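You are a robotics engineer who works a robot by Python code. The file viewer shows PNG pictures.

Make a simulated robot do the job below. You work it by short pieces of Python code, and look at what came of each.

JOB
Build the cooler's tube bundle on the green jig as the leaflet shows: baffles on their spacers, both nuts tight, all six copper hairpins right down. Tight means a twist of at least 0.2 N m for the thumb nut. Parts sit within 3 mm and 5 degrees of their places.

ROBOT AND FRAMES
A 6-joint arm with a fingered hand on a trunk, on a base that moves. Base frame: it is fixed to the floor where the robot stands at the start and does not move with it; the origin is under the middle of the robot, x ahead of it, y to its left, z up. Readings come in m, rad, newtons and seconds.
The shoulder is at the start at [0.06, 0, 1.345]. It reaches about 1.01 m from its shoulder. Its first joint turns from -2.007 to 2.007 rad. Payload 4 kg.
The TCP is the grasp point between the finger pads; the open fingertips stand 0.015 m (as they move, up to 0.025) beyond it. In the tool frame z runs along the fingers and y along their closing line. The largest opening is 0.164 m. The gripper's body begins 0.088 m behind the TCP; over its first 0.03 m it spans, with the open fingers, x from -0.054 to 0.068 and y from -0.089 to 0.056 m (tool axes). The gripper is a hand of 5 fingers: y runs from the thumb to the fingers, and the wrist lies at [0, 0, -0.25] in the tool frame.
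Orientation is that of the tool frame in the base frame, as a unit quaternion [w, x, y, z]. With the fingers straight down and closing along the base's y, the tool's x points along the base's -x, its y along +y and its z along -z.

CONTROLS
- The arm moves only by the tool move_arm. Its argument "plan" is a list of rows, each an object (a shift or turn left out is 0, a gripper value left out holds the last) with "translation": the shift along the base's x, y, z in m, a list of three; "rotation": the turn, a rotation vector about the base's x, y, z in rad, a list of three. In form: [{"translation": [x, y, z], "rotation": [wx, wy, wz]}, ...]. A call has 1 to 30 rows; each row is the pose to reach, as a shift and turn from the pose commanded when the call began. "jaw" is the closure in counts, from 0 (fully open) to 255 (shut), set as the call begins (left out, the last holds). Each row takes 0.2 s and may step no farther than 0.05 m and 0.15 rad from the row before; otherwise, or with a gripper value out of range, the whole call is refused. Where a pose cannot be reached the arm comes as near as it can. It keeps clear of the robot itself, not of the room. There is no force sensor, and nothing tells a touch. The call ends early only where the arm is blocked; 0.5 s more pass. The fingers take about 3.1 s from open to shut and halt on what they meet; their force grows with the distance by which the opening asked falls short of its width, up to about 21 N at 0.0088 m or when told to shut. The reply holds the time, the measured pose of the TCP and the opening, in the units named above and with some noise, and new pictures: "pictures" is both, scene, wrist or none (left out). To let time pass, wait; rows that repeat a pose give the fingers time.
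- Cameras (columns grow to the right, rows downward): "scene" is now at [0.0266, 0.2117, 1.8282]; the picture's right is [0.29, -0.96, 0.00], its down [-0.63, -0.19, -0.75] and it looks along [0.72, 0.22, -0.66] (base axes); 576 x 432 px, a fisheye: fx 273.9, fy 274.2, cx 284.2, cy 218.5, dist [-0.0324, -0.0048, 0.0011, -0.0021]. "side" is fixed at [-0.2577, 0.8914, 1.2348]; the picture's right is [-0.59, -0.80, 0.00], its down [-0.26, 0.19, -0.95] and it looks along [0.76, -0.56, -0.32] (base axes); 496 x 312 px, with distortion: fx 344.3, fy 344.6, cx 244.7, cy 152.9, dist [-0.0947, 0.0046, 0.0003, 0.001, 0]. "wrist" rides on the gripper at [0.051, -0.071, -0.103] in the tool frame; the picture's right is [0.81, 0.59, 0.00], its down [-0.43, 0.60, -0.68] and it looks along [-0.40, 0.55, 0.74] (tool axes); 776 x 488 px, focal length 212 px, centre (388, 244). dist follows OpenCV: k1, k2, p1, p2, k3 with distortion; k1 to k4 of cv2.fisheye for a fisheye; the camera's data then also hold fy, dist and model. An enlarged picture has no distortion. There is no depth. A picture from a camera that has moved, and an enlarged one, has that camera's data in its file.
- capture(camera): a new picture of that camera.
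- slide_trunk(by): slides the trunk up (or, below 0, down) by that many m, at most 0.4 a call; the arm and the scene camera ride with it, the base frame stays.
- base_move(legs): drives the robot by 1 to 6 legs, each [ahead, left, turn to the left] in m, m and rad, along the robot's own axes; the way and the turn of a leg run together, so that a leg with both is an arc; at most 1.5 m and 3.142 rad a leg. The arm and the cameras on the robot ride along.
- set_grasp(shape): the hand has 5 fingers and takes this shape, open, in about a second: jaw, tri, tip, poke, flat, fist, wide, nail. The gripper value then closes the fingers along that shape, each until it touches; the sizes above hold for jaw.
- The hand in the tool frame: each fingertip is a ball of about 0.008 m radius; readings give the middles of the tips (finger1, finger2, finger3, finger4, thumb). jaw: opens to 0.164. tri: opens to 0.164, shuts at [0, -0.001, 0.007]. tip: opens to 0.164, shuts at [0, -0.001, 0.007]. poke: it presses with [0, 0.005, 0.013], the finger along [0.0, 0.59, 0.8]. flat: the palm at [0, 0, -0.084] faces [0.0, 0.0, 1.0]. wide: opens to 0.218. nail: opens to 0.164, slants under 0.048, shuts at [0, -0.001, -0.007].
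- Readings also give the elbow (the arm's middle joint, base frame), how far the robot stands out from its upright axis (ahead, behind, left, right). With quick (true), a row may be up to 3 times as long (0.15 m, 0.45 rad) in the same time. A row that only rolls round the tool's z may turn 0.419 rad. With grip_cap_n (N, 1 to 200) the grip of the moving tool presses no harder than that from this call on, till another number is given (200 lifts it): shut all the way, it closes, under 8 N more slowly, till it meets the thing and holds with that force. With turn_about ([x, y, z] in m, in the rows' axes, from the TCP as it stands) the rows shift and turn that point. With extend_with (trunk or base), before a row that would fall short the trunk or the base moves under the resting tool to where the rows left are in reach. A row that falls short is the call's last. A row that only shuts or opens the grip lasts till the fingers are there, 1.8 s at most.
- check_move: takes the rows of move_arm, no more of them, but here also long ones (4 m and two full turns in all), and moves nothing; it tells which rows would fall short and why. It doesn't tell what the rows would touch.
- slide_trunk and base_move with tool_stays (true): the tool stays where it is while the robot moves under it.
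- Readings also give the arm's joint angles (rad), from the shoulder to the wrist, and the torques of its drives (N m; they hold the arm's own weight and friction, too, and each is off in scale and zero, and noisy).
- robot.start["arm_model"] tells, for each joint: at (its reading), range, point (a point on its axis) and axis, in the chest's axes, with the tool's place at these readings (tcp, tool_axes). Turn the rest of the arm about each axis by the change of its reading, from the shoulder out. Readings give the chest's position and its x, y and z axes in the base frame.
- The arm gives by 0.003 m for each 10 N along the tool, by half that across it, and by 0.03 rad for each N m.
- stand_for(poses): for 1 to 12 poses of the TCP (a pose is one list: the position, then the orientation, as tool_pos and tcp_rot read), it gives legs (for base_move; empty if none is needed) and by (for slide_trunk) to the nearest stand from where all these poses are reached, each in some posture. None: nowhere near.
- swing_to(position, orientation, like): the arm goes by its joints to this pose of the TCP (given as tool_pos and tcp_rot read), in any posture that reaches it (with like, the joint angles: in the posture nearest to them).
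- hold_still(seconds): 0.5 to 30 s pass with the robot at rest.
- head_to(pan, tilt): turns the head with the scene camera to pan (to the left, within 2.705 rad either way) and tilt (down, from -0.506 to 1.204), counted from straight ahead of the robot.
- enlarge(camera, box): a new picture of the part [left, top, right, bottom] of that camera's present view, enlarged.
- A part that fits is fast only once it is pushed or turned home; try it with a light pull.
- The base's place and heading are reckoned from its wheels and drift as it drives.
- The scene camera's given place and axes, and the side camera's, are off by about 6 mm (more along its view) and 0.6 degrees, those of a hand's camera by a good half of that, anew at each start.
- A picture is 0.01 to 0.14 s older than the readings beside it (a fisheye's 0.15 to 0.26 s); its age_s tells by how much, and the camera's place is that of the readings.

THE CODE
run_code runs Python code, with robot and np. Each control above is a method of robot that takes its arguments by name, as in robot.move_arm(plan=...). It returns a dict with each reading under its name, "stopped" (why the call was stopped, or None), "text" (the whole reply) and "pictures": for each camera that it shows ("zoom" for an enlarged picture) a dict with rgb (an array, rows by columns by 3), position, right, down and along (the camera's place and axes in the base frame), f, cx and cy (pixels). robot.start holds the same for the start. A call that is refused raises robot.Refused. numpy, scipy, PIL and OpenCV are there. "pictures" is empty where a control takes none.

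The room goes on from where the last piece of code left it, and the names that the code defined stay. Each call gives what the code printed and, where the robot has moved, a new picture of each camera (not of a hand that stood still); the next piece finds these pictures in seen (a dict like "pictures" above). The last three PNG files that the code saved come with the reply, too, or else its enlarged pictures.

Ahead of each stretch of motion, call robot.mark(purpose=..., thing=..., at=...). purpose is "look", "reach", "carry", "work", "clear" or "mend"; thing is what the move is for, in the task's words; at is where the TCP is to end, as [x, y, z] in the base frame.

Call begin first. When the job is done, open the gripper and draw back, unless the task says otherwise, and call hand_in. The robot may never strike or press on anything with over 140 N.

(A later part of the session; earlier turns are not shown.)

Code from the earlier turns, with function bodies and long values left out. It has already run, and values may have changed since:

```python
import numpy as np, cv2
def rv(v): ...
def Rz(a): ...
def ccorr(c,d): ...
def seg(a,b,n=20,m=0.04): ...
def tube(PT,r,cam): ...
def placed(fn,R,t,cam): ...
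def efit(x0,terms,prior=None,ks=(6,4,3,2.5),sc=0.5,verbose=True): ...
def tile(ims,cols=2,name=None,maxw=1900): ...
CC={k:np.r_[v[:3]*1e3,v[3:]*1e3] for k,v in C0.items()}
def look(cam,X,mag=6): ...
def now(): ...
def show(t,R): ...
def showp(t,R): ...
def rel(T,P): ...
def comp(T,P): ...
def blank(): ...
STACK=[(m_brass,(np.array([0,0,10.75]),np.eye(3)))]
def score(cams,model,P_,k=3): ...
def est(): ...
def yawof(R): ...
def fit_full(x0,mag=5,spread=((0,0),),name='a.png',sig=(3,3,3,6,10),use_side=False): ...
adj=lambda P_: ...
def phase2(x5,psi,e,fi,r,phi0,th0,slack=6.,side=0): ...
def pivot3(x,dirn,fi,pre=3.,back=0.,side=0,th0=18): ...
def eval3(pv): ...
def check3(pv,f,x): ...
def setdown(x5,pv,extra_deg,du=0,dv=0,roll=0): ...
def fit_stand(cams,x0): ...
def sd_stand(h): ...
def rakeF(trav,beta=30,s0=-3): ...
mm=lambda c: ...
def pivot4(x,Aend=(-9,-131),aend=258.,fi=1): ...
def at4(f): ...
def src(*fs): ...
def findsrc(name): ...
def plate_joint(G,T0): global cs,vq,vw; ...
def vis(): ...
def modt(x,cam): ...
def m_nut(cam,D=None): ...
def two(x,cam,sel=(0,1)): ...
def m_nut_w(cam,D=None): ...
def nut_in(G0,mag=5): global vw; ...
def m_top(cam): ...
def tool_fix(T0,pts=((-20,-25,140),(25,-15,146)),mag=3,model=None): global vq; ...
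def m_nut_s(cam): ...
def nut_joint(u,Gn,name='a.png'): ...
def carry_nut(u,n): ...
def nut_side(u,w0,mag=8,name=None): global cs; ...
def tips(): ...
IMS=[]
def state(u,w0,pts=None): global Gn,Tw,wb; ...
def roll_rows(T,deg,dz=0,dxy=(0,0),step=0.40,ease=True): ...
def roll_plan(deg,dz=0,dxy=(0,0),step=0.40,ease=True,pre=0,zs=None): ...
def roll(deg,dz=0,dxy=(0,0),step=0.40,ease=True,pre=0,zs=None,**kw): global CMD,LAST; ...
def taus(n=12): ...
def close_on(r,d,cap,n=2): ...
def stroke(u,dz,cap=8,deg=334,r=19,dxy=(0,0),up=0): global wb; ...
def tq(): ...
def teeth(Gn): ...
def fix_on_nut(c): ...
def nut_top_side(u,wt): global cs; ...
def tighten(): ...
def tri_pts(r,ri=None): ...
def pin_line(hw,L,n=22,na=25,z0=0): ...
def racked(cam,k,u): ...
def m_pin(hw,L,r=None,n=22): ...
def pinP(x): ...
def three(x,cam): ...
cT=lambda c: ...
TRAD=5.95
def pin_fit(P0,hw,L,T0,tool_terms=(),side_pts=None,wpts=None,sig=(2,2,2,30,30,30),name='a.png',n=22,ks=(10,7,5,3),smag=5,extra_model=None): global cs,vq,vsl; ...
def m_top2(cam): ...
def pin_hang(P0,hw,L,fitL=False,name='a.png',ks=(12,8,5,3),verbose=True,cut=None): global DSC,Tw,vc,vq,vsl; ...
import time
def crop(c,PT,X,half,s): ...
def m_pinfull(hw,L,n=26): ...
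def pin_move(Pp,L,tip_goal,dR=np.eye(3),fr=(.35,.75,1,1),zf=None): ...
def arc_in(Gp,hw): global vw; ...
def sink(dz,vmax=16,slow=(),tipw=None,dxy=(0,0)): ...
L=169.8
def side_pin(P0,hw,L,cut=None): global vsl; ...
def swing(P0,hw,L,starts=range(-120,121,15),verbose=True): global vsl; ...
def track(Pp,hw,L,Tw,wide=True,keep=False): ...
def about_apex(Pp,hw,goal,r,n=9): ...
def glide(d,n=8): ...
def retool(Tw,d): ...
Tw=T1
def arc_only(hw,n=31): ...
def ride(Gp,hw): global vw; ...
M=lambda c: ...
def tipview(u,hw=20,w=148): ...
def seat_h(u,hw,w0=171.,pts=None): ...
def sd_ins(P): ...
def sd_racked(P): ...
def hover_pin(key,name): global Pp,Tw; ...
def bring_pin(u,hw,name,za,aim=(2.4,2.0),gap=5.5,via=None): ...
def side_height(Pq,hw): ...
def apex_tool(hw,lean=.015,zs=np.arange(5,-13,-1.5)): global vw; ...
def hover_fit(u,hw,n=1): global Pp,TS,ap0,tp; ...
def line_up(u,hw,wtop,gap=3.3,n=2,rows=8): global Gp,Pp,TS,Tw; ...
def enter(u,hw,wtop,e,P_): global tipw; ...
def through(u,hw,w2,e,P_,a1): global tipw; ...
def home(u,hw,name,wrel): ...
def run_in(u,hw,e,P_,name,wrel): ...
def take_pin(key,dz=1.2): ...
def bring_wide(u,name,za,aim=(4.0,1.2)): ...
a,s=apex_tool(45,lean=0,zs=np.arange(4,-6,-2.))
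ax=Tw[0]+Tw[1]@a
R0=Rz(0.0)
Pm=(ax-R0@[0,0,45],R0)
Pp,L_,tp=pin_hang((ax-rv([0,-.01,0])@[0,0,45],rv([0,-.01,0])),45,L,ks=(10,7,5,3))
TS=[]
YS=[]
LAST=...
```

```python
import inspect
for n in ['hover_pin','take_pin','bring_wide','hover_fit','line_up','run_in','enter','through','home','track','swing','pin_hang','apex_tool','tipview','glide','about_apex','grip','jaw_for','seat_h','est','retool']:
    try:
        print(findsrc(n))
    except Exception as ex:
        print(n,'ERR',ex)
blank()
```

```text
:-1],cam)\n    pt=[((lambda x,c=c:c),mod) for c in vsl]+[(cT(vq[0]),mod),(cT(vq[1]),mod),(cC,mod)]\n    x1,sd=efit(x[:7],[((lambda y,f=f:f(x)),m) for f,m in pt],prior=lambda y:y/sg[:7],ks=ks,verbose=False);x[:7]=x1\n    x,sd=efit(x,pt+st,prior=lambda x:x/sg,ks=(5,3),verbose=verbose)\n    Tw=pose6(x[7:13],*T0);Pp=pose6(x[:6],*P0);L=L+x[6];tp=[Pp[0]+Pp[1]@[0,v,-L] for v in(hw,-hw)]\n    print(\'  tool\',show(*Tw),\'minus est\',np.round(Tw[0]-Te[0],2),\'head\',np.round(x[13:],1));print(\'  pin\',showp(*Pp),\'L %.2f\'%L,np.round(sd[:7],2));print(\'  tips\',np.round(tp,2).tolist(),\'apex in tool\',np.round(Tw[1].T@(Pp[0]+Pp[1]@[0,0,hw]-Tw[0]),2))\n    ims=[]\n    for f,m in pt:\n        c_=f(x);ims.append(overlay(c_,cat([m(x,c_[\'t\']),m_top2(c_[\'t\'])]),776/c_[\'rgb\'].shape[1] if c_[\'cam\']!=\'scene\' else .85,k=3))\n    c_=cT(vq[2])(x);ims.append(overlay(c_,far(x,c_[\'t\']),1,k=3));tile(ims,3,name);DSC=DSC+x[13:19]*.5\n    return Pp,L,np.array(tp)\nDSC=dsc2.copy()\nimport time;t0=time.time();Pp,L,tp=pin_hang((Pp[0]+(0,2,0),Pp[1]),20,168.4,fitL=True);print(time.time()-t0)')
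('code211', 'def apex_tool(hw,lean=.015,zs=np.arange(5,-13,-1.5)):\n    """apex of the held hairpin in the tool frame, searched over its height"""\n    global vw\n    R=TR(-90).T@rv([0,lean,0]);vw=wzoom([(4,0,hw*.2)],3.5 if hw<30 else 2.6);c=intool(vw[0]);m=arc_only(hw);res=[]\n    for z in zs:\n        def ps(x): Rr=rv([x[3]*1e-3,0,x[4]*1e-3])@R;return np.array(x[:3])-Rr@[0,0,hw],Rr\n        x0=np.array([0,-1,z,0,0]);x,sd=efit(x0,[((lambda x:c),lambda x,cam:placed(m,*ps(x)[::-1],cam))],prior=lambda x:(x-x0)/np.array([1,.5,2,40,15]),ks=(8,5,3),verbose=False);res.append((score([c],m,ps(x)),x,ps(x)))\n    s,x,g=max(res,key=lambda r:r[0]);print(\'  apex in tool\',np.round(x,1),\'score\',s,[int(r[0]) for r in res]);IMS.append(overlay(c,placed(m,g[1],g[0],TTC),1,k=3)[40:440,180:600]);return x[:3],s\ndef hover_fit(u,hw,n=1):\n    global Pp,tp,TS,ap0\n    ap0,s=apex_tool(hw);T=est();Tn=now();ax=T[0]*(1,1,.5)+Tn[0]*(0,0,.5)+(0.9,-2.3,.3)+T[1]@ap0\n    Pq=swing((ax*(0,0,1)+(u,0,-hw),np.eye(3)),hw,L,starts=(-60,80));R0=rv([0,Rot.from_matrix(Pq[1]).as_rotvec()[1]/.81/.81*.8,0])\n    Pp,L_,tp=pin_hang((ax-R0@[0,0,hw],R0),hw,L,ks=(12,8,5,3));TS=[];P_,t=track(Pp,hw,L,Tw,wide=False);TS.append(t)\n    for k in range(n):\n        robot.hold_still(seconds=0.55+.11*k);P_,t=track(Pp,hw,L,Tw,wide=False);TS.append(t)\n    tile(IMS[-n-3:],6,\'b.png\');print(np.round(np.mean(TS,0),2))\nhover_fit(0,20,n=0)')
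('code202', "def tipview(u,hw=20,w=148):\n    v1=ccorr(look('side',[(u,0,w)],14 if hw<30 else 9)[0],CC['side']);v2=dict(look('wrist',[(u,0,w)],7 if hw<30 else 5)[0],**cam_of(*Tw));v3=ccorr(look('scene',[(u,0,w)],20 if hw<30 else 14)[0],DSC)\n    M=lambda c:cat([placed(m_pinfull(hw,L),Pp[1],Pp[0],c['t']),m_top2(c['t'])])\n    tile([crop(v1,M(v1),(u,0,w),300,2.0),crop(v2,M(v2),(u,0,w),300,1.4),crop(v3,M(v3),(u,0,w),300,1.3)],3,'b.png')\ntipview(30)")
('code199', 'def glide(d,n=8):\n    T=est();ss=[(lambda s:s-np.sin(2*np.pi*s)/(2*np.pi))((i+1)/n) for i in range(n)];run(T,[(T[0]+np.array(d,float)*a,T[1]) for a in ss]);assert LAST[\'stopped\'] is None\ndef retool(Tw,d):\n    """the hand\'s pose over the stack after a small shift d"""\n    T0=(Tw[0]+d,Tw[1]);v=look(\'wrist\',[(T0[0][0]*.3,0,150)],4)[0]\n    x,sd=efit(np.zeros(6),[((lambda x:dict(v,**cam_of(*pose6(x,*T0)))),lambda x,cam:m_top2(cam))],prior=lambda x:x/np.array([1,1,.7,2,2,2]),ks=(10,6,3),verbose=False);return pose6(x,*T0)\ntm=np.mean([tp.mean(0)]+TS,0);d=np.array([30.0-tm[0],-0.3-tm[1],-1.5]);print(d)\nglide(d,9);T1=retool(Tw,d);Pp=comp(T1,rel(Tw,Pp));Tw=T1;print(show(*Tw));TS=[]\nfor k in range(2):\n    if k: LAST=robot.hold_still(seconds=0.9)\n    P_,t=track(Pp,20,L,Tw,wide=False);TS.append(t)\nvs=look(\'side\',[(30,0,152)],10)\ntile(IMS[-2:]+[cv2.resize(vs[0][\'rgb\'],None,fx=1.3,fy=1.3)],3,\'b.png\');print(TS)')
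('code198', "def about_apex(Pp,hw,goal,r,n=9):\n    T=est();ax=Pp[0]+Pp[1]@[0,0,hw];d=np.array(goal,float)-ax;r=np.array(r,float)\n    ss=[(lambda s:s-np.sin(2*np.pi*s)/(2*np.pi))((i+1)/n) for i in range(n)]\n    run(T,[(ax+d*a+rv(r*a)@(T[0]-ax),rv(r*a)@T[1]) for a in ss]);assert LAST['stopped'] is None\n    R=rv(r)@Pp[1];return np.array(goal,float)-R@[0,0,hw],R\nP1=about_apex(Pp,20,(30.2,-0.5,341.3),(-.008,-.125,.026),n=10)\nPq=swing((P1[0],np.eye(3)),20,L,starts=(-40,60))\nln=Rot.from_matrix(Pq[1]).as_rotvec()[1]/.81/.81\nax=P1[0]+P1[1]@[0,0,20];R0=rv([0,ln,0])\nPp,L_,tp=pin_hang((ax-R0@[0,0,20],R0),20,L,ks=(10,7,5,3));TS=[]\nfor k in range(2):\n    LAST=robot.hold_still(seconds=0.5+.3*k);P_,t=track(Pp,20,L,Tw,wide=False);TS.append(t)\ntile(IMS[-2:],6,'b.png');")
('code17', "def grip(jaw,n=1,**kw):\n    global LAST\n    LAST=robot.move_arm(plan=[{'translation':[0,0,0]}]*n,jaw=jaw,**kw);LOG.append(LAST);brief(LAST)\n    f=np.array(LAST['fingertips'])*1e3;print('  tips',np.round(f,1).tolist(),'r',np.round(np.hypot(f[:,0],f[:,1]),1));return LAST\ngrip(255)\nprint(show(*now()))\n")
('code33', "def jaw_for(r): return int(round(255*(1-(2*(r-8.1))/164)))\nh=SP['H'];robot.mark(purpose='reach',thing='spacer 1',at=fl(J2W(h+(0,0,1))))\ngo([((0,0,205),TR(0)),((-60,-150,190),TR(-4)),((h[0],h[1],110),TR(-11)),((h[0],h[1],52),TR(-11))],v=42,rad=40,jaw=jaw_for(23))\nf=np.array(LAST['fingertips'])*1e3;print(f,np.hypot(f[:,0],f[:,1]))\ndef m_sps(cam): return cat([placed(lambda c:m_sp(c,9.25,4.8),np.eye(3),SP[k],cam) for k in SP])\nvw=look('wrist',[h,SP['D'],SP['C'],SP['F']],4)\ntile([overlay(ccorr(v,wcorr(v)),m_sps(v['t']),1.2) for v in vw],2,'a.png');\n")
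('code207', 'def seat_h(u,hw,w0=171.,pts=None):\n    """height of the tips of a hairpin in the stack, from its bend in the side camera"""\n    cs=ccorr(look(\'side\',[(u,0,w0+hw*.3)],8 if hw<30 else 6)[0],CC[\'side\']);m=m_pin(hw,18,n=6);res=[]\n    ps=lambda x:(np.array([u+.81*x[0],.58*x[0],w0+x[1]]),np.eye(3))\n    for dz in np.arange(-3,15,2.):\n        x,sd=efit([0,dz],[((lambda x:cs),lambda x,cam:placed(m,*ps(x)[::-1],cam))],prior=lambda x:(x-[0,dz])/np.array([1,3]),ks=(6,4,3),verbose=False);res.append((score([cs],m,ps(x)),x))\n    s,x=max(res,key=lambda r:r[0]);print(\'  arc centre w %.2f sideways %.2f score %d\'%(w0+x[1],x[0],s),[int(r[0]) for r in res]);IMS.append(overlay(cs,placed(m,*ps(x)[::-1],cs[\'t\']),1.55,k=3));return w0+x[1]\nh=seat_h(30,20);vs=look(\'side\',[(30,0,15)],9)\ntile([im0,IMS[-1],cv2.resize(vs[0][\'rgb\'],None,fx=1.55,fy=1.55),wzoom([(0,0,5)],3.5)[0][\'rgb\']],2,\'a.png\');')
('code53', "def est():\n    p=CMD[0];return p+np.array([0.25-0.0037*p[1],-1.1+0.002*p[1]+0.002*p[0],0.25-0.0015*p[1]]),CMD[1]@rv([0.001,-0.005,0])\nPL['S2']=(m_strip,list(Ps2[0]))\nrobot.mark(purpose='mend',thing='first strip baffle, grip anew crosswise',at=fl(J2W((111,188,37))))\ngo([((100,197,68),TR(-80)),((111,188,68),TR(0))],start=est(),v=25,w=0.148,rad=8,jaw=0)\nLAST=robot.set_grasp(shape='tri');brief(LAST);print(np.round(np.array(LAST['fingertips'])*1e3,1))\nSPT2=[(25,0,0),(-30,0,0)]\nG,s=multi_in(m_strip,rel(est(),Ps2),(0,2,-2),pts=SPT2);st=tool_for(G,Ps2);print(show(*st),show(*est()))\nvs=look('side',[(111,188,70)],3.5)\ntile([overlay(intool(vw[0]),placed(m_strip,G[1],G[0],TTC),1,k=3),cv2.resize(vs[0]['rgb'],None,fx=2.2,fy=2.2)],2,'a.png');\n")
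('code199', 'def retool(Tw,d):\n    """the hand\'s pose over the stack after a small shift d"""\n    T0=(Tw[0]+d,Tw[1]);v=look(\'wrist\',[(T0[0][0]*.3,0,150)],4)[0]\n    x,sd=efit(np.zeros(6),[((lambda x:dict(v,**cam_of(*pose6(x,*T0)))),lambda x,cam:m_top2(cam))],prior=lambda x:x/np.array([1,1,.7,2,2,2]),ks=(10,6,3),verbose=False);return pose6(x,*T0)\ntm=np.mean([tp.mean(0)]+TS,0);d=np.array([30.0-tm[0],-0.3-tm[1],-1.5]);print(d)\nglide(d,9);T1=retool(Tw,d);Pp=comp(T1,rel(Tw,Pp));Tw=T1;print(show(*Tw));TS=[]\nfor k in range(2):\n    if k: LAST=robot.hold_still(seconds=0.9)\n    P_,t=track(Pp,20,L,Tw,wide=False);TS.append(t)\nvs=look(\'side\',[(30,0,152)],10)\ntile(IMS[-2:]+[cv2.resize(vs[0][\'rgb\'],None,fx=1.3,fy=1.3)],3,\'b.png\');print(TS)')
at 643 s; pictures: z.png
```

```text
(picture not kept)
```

```python
import ast,linecache
def fsrc(n):
    f=globals()[n];fn=f.__code__.co_filename;txt=''.join(linecache.cache[fn][2])
    for node in ast.parse(txt).body:
        if isinstance(node,ast.FunctionDef) and node.name==n: last=ast.get_source_segment(txt,node)
    return last
for n in ['hover_pin','take_pin','bring_wide','line_up','run_in','enter','through','home']:
    try: print(fsrc(n))
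    except Exception as ex: print(n,'ERR',ex)
blank()
```

```text
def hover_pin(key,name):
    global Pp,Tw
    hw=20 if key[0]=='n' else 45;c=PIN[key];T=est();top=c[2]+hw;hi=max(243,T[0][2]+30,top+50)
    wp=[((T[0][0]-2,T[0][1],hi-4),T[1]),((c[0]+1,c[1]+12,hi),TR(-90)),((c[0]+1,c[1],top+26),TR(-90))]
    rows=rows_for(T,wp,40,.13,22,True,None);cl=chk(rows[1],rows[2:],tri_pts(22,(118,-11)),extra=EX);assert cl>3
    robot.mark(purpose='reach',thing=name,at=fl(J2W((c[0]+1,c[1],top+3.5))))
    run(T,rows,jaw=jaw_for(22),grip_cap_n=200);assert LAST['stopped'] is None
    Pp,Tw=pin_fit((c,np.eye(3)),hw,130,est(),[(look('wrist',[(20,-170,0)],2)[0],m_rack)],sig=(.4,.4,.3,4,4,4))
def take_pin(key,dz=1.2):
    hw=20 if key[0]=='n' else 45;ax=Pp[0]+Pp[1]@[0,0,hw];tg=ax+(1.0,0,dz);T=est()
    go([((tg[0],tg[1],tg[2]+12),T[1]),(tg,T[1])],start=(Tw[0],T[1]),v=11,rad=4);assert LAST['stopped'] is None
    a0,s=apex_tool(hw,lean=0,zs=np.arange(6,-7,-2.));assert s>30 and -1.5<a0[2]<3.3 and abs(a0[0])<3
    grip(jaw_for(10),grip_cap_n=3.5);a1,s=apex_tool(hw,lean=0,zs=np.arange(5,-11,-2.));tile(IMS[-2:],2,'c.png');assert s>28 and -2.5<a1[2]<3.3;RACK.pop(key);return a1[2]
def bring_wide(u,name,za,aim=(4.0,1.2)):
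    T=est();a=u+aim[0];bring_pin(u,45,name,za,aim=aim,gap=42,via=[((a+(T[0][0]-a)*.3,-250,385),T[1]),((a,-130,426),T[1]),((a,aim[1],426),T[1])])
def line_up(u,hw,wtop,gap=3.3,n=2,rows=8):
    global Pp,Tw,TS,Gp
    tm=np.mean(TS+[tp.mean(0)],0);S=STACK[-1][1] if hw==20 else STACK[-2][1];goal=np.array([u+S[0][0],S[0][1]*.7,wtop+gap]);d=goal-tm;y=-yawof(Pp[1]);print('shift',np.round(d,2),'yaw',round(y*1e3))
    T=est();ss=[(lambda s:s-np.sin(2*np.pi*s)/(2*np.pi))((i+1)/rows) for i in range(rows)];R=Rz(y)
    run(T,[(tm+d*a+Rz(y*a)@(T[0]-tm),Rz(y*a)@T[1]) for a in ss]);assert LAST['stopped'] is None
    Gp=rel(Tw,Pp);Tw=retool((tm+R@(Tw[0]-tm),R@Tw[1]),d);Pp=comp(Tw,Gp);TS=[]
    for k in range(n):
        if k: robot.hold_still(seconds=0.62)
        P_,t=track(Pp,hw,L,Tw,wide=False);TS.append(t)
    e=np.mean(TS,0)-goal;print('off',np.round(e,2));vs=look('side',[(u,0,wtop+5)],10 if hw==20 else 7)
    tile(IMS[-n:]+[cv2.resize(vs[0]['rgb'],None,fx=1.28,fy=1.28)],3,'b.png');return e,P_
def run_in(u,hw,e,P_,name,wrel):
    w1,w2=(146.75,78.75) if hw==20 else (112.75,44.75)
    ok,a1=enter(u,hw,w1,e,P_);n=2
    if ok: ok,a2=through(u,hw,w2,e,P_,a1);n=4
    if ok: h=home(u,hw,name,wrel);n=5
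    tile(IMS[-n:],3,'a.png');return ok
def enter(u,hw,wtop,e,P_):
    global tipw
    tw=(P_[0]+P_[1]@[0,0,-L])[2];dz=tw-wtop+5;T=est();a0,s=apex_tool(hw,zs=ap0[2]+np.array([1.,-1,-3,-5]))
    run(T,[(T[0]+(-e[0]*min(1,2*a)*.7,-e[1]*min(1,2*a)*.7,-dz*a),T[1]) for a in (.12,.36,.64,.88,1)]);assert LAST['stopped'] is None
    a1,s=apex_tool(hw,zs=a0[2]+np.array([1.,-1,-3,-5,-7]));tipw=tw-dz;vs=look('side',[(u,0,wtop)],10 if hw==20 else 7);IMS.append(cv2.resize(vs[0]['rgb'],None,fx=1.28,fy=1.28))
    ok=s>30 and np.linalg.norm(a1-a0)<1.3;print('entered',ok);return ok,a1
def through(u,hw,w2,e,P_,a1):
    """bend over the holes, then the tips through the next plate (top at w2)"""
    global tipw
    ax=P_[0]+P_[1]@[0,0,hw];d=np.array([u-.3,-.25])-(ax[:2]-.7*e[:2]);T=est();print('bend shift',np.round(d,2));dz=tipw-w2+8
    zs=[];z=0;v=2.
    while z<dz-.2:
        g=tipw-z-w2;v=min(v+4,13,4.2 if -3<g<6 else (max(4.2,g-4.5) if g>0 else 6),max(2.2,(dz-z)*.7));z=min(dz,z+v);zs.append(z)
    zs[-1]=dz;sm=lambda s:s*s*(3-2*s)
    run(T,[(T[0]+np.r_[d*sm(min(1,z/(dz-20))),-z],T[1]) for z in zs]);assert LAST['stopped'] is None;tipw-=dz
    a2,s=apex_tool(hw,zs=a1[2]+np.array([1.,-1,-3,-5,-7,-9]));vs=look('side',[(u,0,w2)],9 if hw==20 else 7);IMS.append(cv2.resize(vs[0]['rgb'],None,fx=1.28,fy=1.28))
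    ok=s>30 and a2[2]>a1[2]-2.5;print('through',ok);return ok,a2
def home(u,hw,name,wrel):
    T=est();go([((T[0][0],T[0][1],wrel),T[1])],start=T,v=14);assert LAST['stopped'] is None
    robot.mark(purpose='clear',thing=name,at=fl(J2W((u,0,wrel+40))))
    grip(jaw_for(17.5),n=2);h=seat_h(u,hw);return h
at 643 s; pictures: z.png
```

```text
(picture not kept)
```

```python
for n in ['track','swing','pin_hang','go','run','rows_for','look','wzoom','efit','score','crop','now','brief','cam_of','intool','m_pinfull','m_top2','arc_only']:
    try: print(fsrc(n))
    except Exception as ex: print(n,'ERR',ex)
blank()
```

```text
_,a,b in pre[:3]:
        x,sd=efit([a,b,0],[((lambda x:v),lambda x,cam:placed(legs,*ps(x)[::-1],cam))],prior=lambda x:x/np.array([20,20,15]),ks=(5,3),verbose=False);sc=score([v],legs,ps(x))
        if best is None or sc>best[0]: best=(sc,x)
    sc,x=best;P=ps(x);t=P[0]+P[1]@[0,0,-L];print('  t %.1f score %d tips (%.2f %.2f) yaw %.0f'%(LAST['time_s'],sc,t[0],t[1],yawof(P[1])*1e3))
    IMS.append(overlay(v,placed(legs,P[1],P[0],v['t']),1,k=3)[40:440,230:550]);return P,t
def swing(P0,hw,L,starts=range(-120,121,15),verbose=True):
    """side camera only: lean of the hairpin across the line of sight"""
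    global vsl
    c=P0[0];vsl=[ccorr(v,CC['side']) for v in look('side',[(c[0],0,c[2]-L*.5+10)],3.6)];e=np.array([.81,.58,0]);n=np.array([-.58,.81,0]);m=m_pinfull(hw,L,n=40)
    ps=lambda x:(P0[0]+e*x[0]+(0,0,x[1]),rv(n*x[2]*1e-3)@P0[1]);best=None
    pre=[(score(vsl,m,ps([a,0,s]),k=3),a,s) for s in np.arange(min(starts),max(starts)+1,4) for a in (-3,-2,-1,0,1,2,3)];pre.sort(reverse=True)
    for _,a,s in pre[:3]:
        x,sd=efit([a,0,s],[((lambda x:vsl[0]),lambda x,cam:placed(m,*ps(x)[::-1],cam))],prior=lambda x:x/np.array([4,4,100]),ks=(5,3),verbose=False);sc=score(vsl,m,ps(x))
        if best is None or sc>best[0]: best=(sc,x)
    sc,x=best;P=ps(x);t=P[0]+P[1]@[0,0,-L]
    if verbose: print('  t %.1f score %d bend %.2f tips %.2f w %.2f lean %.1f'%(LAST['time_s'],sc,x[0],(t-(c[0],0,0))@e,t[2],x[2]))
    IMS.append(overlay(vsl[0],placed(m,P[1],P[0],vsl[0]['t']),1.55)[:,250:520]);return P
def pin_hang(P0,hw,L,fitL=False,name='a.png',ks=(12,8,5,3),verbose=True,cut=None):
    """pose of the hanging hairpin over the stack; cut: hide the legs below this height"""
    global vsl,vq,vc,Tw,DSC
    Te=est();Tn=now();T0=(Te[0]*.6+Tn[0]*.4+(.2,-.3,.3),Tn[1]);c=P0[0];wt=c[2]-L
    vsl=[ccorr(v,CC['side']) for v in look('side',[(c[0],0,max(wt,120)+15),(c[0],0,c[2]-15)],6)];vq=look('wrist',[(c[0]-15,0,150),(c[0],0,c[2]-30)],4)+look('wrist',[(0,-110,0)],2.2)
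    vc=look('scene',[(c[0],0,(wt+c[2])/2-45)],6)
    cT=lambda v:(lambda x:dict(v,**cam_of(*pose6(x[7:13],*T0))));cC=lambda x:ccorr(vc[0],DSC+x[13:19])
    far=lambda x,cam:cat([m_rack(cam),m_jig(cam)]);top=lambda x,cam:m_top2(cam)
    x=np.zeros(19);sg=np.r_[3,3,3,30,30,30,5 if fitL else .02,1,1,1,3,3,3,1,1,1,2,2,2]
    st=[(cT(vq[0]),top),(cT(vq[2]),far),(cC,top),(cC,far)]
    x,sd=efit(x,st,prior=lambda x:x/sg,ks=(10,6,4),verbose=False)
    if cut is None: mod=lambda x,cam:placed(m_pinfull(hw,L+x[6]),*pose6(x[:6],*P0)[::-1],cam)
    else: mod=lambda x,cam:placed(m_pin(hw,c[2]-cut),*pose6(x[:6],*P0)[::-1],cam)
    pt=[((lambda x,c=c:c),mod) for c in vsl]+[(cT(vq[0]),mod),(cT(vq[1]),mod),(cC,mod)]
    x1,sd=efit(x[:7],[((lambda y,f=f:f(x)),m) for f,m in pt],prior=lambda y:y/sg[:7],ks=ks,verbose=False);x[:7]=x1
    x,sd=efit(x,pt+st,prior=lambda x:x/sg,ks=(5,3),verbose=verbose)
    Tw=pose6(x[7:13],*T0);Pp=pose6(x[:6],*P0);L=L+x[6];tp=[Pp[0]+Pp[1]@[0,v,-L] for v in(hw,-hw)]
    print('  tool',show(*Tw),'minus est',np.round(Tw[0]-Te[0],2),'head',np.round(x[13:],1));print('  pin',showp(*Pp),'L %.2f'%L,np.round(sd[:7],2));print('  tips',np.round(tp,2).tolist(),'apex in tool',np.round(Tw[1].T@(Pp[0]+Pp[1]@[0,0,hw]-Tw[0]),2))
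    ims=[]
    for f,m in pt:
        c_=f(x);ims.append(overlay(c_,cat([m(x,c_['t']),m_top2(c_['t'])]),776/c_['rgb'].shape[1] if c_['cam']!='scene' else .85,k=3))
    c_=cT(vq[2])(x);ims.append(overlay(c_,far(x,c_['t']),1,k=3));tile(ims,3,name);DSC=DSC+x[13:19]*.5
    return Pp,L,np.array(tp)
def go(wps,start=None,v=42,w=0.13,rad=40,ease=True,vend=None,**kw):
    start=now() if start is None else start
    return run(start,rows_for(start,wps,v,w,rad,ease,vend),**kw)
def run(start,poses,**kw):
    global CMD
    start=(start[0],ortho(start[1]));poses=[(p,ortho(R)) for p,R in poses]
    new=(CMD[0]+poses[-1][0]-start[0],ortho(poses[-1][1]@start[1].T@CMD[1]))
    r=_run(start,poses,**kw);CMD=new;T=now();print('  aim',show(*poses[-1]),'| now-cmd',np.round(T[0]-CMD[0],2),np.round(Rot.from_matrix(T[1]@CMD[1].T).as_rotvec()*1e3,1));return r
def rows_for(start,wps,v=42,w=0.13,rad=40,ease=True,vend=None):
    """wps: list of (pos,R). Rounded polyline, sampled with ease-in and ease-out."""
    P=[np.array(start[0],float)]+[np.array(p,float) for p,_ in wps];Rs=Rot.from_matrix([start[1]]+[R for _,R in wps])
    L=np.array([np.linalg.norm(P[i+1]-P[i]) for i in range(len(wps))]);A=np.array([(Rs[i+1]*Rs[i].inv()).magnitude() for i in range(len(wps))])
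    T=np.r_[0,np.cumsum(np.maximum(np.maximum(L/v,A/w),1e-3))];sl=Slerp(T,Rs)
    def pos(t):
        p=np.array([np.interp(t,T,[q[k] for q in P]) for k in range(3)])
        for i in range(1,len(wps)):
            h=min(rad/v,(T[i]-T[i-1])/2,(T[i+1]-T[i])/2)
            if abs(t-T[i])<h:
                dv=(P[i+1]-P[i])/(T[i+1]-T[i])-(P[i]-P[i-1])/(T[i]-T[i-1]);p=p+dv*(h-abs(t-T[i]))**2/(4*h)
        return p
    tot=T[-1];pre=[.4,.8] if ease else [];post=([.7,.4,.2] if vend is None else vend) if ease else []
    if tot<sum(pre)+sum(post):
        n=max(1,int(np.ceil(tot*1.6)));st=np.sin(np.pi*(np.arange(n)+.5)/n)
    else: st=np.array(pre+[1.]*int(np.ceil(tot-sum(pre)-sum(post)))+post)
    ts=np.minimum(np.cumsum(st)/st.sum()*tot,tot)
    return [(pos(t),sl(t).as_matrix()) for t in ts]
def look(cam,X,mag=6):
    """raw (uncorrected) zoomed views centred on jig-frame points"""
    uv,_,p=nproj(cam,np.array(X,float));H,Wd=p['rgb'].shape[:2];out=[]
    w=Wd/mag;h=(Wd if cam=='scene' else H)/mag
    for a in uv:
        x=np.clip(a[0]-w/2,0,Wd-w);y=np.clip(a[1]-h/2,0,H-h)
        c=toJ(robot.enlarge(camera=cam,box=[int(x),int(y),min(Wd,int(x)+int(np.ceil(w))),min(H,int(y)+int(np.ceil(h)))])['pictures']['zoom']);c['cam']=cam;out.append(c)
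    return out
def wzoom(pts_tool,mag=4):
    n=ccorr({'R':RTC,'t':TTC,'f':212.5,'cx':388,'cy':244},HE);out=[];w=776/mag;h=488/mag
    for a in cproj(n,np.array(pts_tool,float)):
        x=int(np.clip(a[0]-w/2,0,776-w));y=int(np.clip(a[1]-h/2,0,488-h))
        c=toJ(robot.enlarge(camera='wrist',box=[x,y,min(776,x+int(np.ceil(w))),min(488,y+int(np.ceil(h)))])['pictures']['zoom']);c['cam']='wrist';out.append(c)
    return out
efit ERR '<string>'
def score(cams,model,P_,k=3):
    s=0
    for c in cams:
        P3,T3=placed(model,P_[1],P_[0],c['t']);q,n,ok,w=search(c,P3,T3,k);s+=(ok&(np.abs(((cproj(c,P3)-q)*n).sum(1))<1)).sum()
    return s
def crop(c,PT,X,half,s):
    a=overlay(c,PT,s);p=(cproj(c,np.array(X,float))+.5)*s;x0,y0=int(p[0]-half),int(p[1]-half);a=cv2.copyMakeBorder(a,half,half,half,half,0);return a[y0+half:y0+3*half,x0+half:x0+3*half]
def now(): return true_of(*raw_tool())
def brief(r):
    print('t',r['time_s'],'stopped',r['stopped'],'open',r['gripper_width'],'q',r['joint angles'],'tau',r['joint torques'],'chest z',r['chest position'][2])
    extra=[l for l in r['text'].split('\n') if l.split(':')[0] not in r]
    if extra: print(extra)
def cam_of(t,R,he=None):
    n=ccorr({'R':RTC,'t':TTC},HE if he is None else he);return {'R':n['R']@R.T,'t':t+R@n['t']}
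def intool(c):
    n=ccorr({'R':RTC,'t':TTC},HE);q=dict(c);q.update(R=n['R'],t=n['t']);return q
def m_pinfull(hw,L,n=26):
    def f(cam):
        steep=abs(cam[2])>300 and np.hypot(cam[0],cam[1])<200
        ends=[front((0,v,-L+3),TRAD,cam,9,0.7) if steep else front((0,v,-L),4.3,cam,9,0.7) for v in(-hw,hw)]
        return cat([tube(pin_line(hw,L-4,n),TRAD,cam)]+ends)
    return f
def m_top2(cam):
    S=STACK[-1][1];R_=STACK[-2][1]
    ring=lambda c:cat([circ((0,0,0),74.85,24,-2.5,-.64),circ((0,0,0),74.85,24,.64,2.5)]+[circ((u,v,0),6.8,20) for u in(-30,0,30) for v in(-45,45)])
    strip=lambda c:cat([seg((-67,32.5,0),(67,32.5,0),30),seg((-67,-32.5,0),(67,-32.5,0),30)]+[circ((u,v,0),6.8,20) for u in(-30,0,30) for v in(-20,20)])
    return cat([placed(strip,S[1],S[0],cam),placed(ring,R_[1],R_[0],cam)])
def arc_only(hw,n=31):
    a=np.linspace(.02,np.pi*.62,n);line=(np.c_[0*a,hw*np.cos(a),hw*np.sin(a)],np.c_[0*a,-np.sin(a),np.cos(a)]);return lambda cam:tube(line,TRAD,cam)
at 643 s; pictures: z.png
```

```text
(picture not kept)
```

```python
print(fsrc('track')[:1200]);print(fsrc('bring_pin'))
print(show(*est()),show(*now()),show(*Tw),showp(*Pp))
vs=look('side',[(30,0,220)],2.6);vs2=look('side',[(30,0,118)],7);vw_=look('wrist',[(30,0,200)],1.6)
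P_,t=track(Pp,45,L,Tw,wide=True)
tile([cv2.resize(vs[0]['rgb'],None,fx=1.55,fy=1.55),cv2.resize(vs2[0]['rgb'],None,fx=1.55,fy=1.55),vw_[0]['rgb'],IMS[-1]],2,'a.png');
print(np.round(np.array(LAST['fingertips'])*1e3,1))
```

```text
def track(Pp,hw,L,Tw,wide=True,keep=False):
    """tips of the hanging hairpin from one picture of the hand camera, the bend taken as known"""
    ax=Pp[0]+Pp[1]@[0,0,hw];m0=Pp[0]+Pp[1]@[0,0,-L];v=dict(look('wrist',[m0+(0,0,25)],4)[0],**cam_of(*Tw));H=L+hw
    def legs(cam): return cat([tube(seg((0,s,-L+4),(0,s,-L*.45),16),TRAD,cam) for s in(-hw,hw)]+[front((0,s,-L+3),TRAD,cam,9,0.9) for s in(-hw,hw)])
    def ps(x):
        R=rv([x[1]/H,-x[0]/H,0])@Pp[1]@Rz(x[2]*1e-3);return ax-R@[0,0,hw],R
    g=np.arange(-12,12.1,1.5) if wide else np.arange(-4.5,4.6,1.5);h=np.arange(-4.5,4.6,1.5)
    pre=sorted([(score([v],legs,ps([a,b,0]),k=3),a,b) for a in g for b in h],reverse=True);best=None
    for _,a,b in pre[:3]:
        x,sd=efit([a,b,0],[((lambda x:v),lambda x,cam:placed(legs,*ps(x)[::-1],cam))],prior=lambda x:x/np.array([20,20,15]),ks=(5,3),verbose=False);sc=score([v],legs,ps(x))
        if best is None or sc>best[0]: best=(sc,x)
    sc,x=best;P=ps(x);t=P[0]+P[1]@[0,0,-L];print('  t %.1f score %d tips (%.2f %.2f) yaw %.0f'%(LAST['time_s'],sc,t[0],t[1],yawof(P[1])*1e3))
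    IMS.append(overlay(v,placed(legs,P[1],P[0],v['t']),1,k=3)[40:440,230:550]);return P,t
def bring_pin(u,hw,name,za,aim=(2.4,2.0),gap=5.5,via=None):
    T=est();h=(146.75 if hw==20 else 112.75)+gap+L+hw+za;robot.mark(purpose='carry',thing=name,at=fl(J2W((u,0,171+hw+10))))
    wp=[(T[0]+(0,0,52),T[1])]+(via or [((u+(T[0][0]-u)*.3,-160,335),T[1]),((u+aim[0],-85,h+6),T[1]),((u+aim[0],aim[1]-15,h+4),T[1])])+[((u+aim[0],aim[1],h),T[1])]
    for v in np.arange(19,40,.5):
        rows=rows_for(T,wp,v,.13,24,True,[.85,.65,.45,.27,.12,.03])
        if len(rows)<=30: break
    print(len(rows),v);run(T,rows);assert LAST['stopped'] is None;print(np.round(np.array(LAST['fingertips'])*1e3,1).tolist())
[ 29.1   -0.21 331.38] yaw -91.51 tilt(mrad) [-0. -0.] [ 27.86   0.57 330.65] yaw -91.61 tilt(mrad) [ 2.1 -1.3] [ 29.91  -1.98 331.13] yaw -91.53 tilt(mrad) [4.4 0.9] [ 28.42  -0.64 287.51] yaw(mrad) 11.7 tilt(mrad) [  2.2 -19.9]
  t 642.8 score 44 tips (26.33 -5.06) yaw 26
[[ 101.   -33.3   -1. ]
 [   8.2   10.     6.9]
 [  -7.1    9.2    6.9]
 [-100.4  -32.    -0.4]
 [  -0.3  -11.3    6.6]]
at 643 s; pictures: a.png
```

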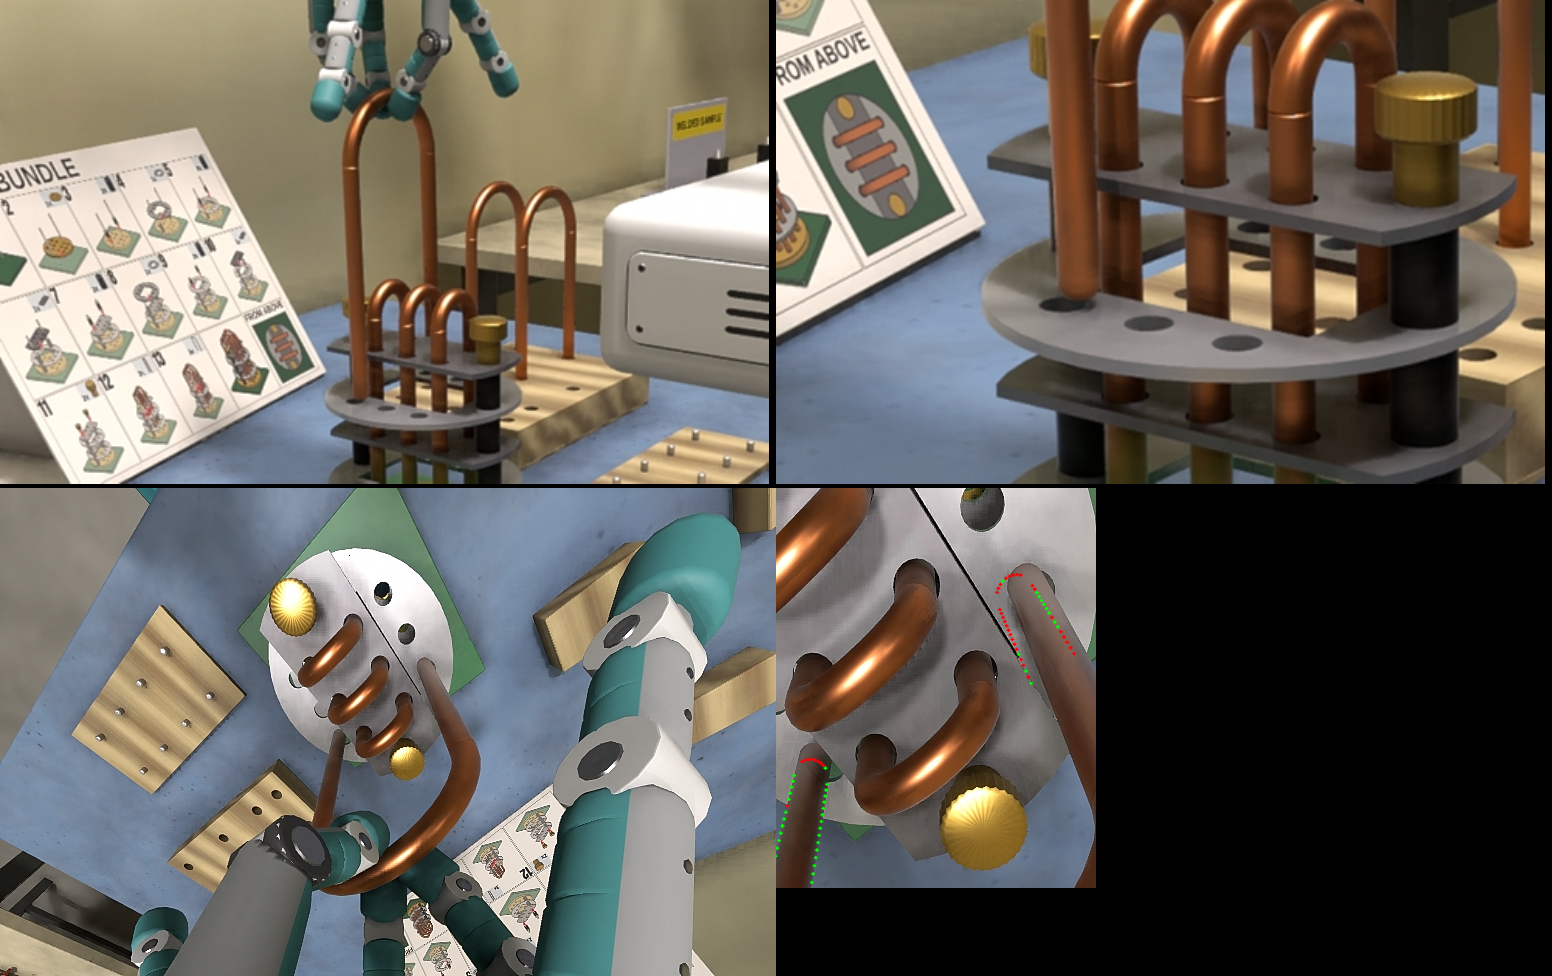

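```python
ims=[]
for k in range(4):
    r=robot.capture(camera='side');print({q:r[q] for q in r if q in('time_s',)},r['text'][:200])
    v=look('side',[(30,20,118)],12)[0];ims.append(v['rgb']);time.sleep(.15)
tile(ims,2,'a.png');
```

```text
{} taken
{} taken
{} taken
{} taken
at 643 s; pictures: a.png
```

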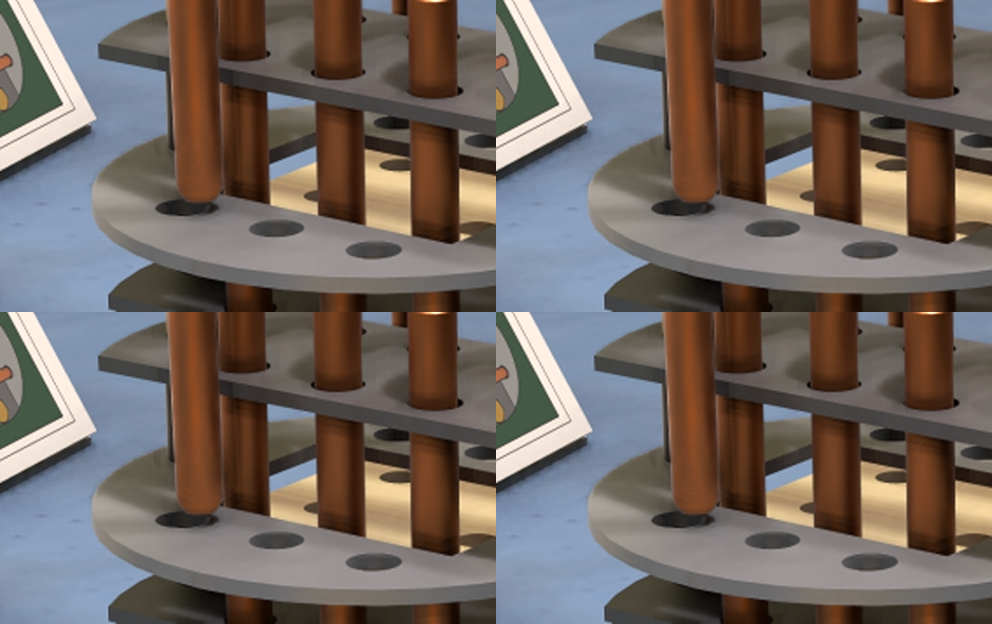

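```python
ap0,s=apex_tool(45)
ax=Tw[0]+Tw[1]@ap0;print(ax)
R0=rv([0,(ax[0]-25.)/215,0]);Pp,L_,tp=pin_hang((ax-R0@[0,0,45],R0),45,L,ks=(10,7,5,3))
```

```text
apex in tool [  0.5  -0.6   1.2  -4.2 -30.8] score 54 [54, 53, 53, 52, 52, 52, 16, 14, 20, 19, 15, 14]
[ 29.3168  -1.4541 329.8816]
 fit: [(38, 58, 0.63), (71, 96, 0.44), (88, 104, 0.38), (108, 121, 0.37), (102, 144, 0.51), (180, 214, 0.36), (106, 163, 0.44), (173, 211, 0.35), (143, 146, 0.24)]
  tool [ 29.72  -2.3  331.25] yaw -91.56 tilt(mrad) [ 5.8 -0.1] minus est [ 0.62 -2.09 -0.13] head [-1.5 -0.8  1.3 -1.5  1.4 -0.7]
  pin [ 27.76  -1.25 285.61] yaw(mrad) -1.1 tilt(mrad) [ 4.2 21.2] L 169.81 [0.06 0.06 0.07 0.45 0.49 0.69 0.02]
  tips [[24.22, 44.47, 116.03], [24.12, -45.52, 115.65]] apex in tool [ 0.83 -1.03  0.66]
at 643 s; pictures: a.png
```

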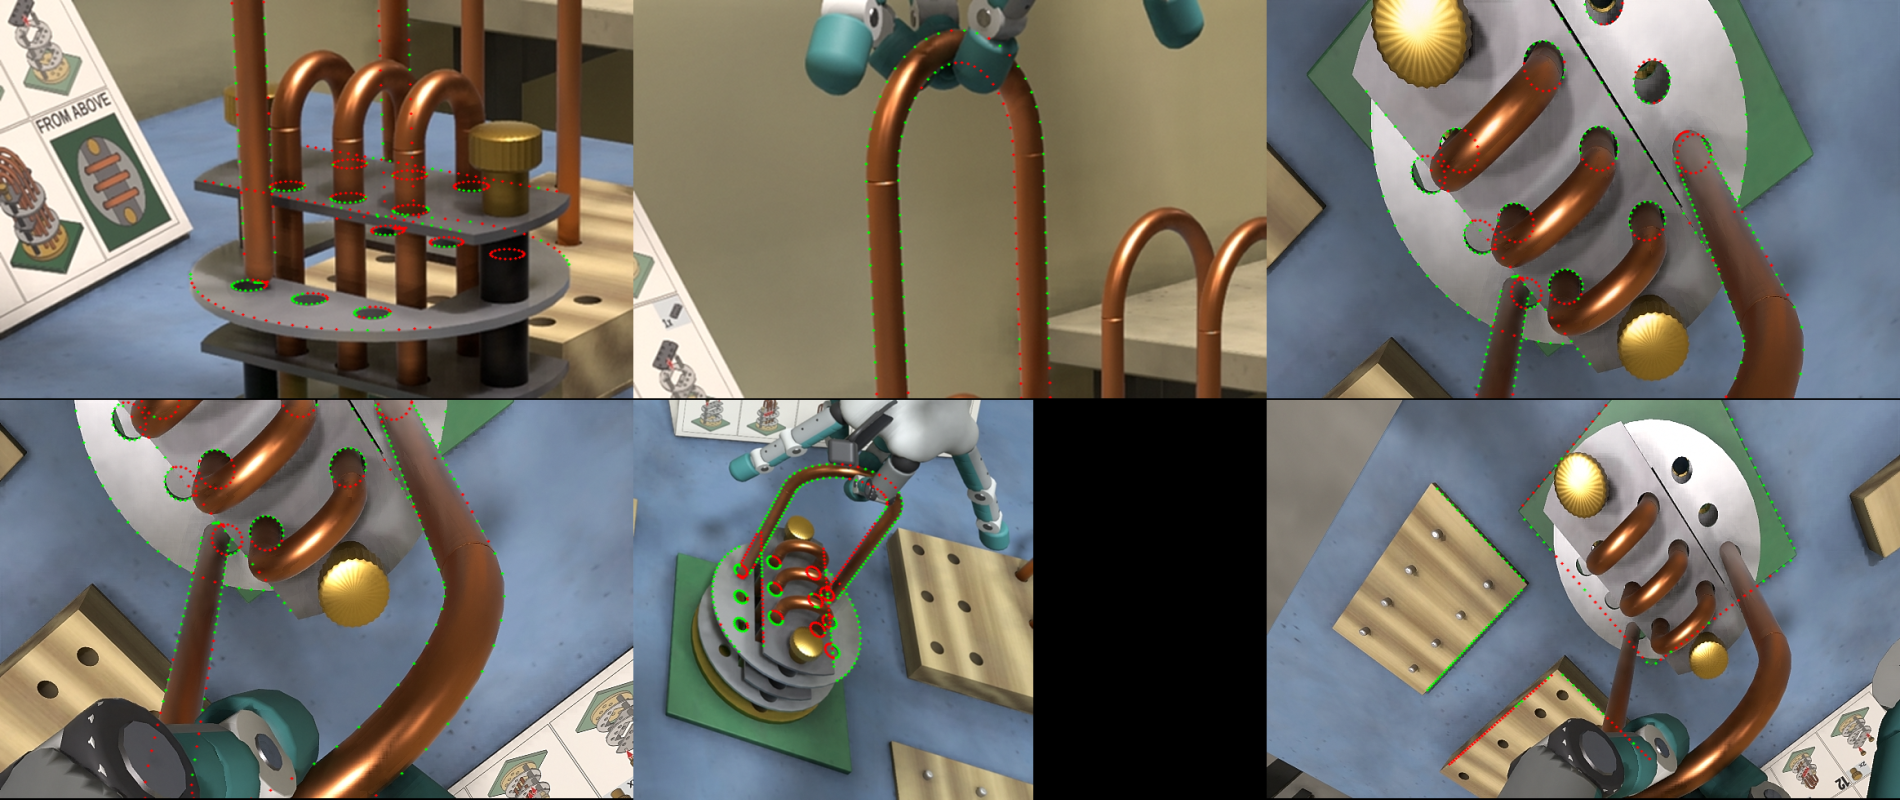

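```python
def side_tip(v,Pp,hw=45,g=np.arange(-4,15.1,1.)):
    """lean across the side camera's view, bend taken as known; returns the tips' u"""
    ax=Pp[0]+Pp[1]@[0,0,hw];H=L+hw;c=ccorr(v,CC['side'])
    legs=lambda cam:tube(seg((0,hw,-L+4),(0,hw,-L+55),24),TRAD,cam)
    def ps(a): R=rv([0,-a/H,0])@Pp[1];return ax-R@[0,0,hw],R
    s,a=max((score([c],legs,ps(a),k=3),a) for a in np.arange(g[0],g[-1],.33))
    x,sd=efit([a],[((lambda x:c),lambda x,cam:placed(legs,*ps(x[0])[::-1],cam))],prior=lambda x:x/30,ks=(4,3),verbose=False);P=ps(x[0]);return (P[0]+P[1]@[0,0,-L])[0],score([c],legs,P)
ser=[]
for d in (.5,.6,.7,.8):
    r=robot.hold_still(seconds=d);LAST=r;t0=time.time();vv=[]
    for k in range(3): vv.append((look('side',[(30,45,140)],8)[0],time.time()-t0))
    ser.append((r['time_s'],vv))
for t,vv in ser: print(t,[(round(dt,2),np.round(side_tip(v,Pp),1).tolist(),v.get('age_s')) for v,dt in vv])
print(np.round(np.array(LAST['fingertips'])*1e3,1))
tile([v['rgb'][:,150:350] for t,vv in ser for v,dt in vv],6,'a.png');
```

```text
643.3 [(1.28, [23.7, 34.0], None), (1.72, [23.7, 34.0], None), (2.1, [23.7, 34.0], None)]
643.9 [(1.07, [24.6, 39.0], None), (1.52, [24.6, 39.0], None), (1.96, [24.6, 39.0], None)]
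644.6 [(0.99, [23.4, 35.0], None), (1.45, [23.4, 35.0], None), (1.87, [23.4, 35.0], None)]
645.4 [(0.93, [23.7, 35.0], None), (1.37, [23.7, 34.0], None), (1.78, [23.7, 36.0], None)]
[[ 101.   -33.3   -1. ]
 [   8.2   10.     6.9]
 [  -7.1   10.     7.7]
 [-100.4  -32.    -0.4]
 [  -0.3   -9.8    7. ]]
at 645 s; pictures: scene, wrist, side, a.png
```

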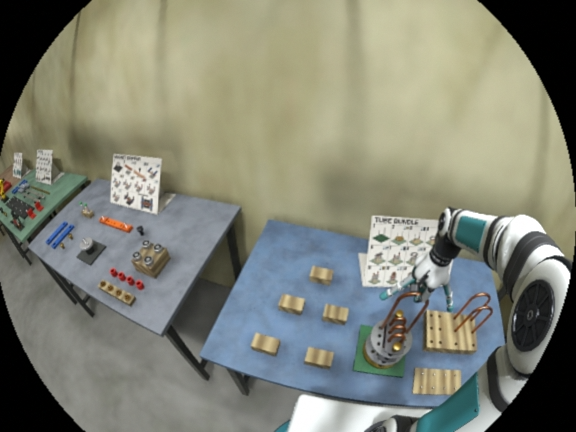

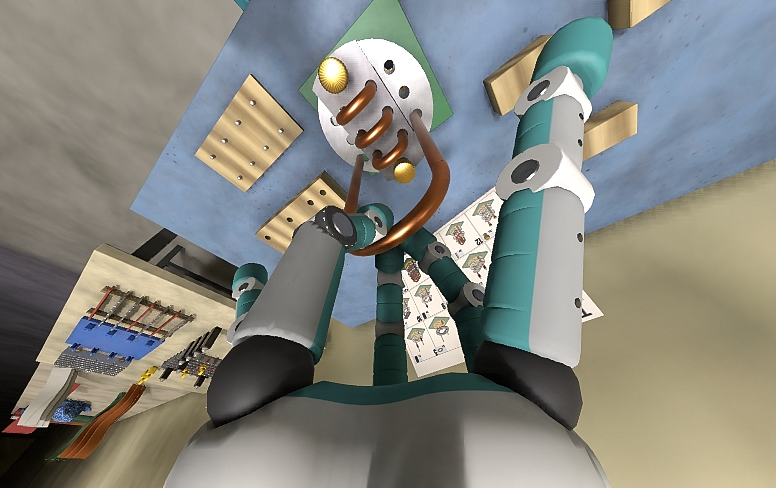

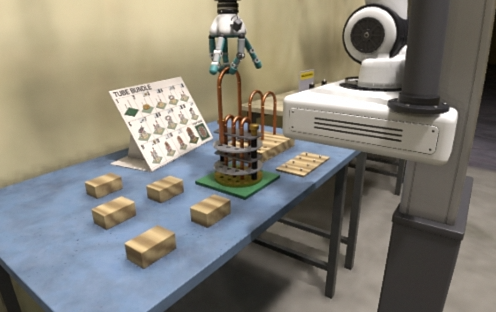

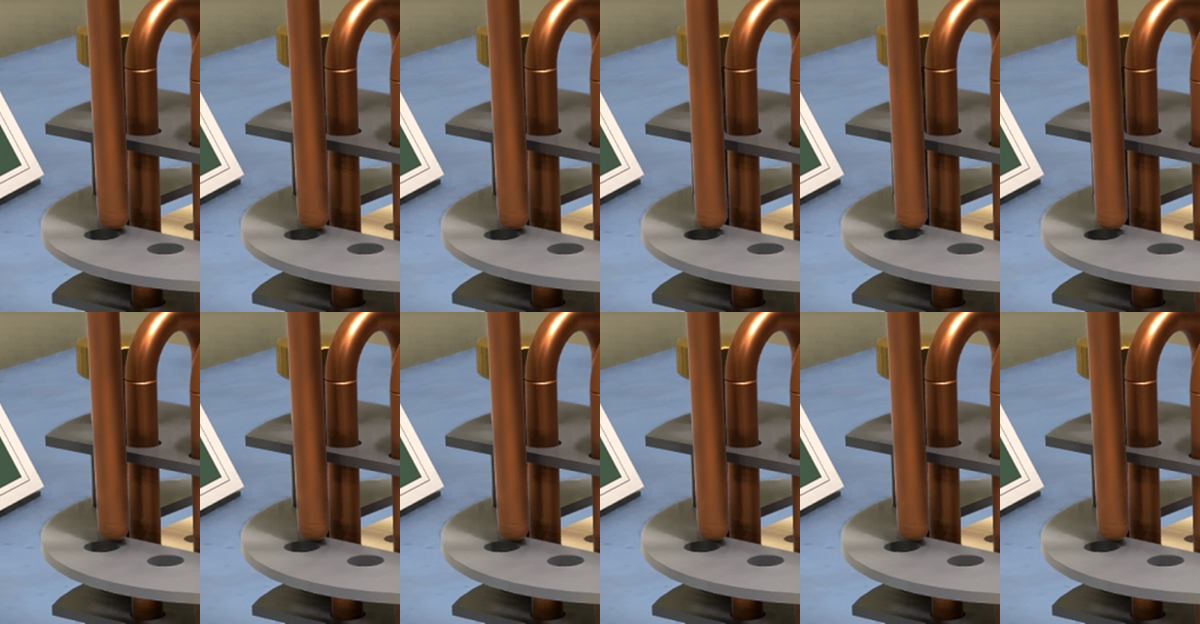

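```python
Pp,L_,tp=pin_hang(Pp,45,L,ks=(8,5,3),verbose=False);TS=[tp.mean(0)*(0,1,1)+(23.9,0,0)]
ap0,s=apex_tool(45,zs=np.arange(3,-3,-1.5))
tm=np.mean(TS+[tp.mean(0)],0);S=STACK[-2][1];print(S[0],yawof(Pp[1]))
d=np.array([30+S[0][0]-tm[0],S[0][1]*.7-tm[1],115.6-tm[2]]);print(d)
glide(d,8);T1=retool(Tw,d);Pp=comp(T1,rel(Tw,Pp));Tw=T1;TS=[]
for k in range(2):
    if k: LAST=robot.hold_still(seconds=0.55)
    P_,t=track(Pp,45,L,Tw,wide=True);TS.append(t);vs=look('side',[(30,45,140)],8);print(side_tip(vs[0],Pp,g=np.arange(-9,9)));IMS.append(vs[0]['rgb'])
tile(IMS[-4:],4,'b.png');
```

```text
tool [ 29.78  -2.08 331.21] yaw -91.53 tilt(mrad) [4.9 0.3] minus est [ 0.68 -1.87 -0.16] head [-0.7  0.1  0.6 -0.3  0.8 -0.3]
  pin [ 28.3   -2.06 286.14] yaw(mrad) -29.5 tilt(mrad) [-14.9  10.8] L 169.80 [0.06 0.06 0.07 0.44 0.5  0.69 0.02]
  tips [[27.79, 40.39, 115.68], [25.14, -49.56, 117.05]] apex in tool [ 0.66 -1.01  0.09]
  apex in tool [ -0.4  -0.4   1.  -12.7  -4.3] score 52 [52, 52, 52, 52]
[ -0.245    0.1127 112.8933] -0.029478777127954724
[ 4.5717  4.6671 -0.7625]
t 647.1 stopped None open 0.0065 q [0.073, 0.077, 0.0, 2.079, 0.003, 0.983, -0.047] tau [-0.73, -13.7, 1.73, -9.46, -0.18, 0.0, -0.03] chest z 1.2339
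  now [ 33.79   5.2  330.8 ] yaw -91.42 tilt(mrad) [ 0.9 -2.5]
  aim [ 33.67   4.46 330.61] yaw -91.51 tilt(mrad) [-0. -0.] | now-cmd [ 0.37 -0.3   0.43] [-4.  -1.4  1.6]
  t 647.1 score 69 tips (30.21 1.92) yaw -15
(np.float64(29.918124570813298), np.int64(34))
  t 647.7 score 67 tips (29.78 2.20) yaw -16
(np.float64(29.819676442530998), np.int64(37))
at 648 s; pictures: scene, wrist, side, a.png, b.png
```

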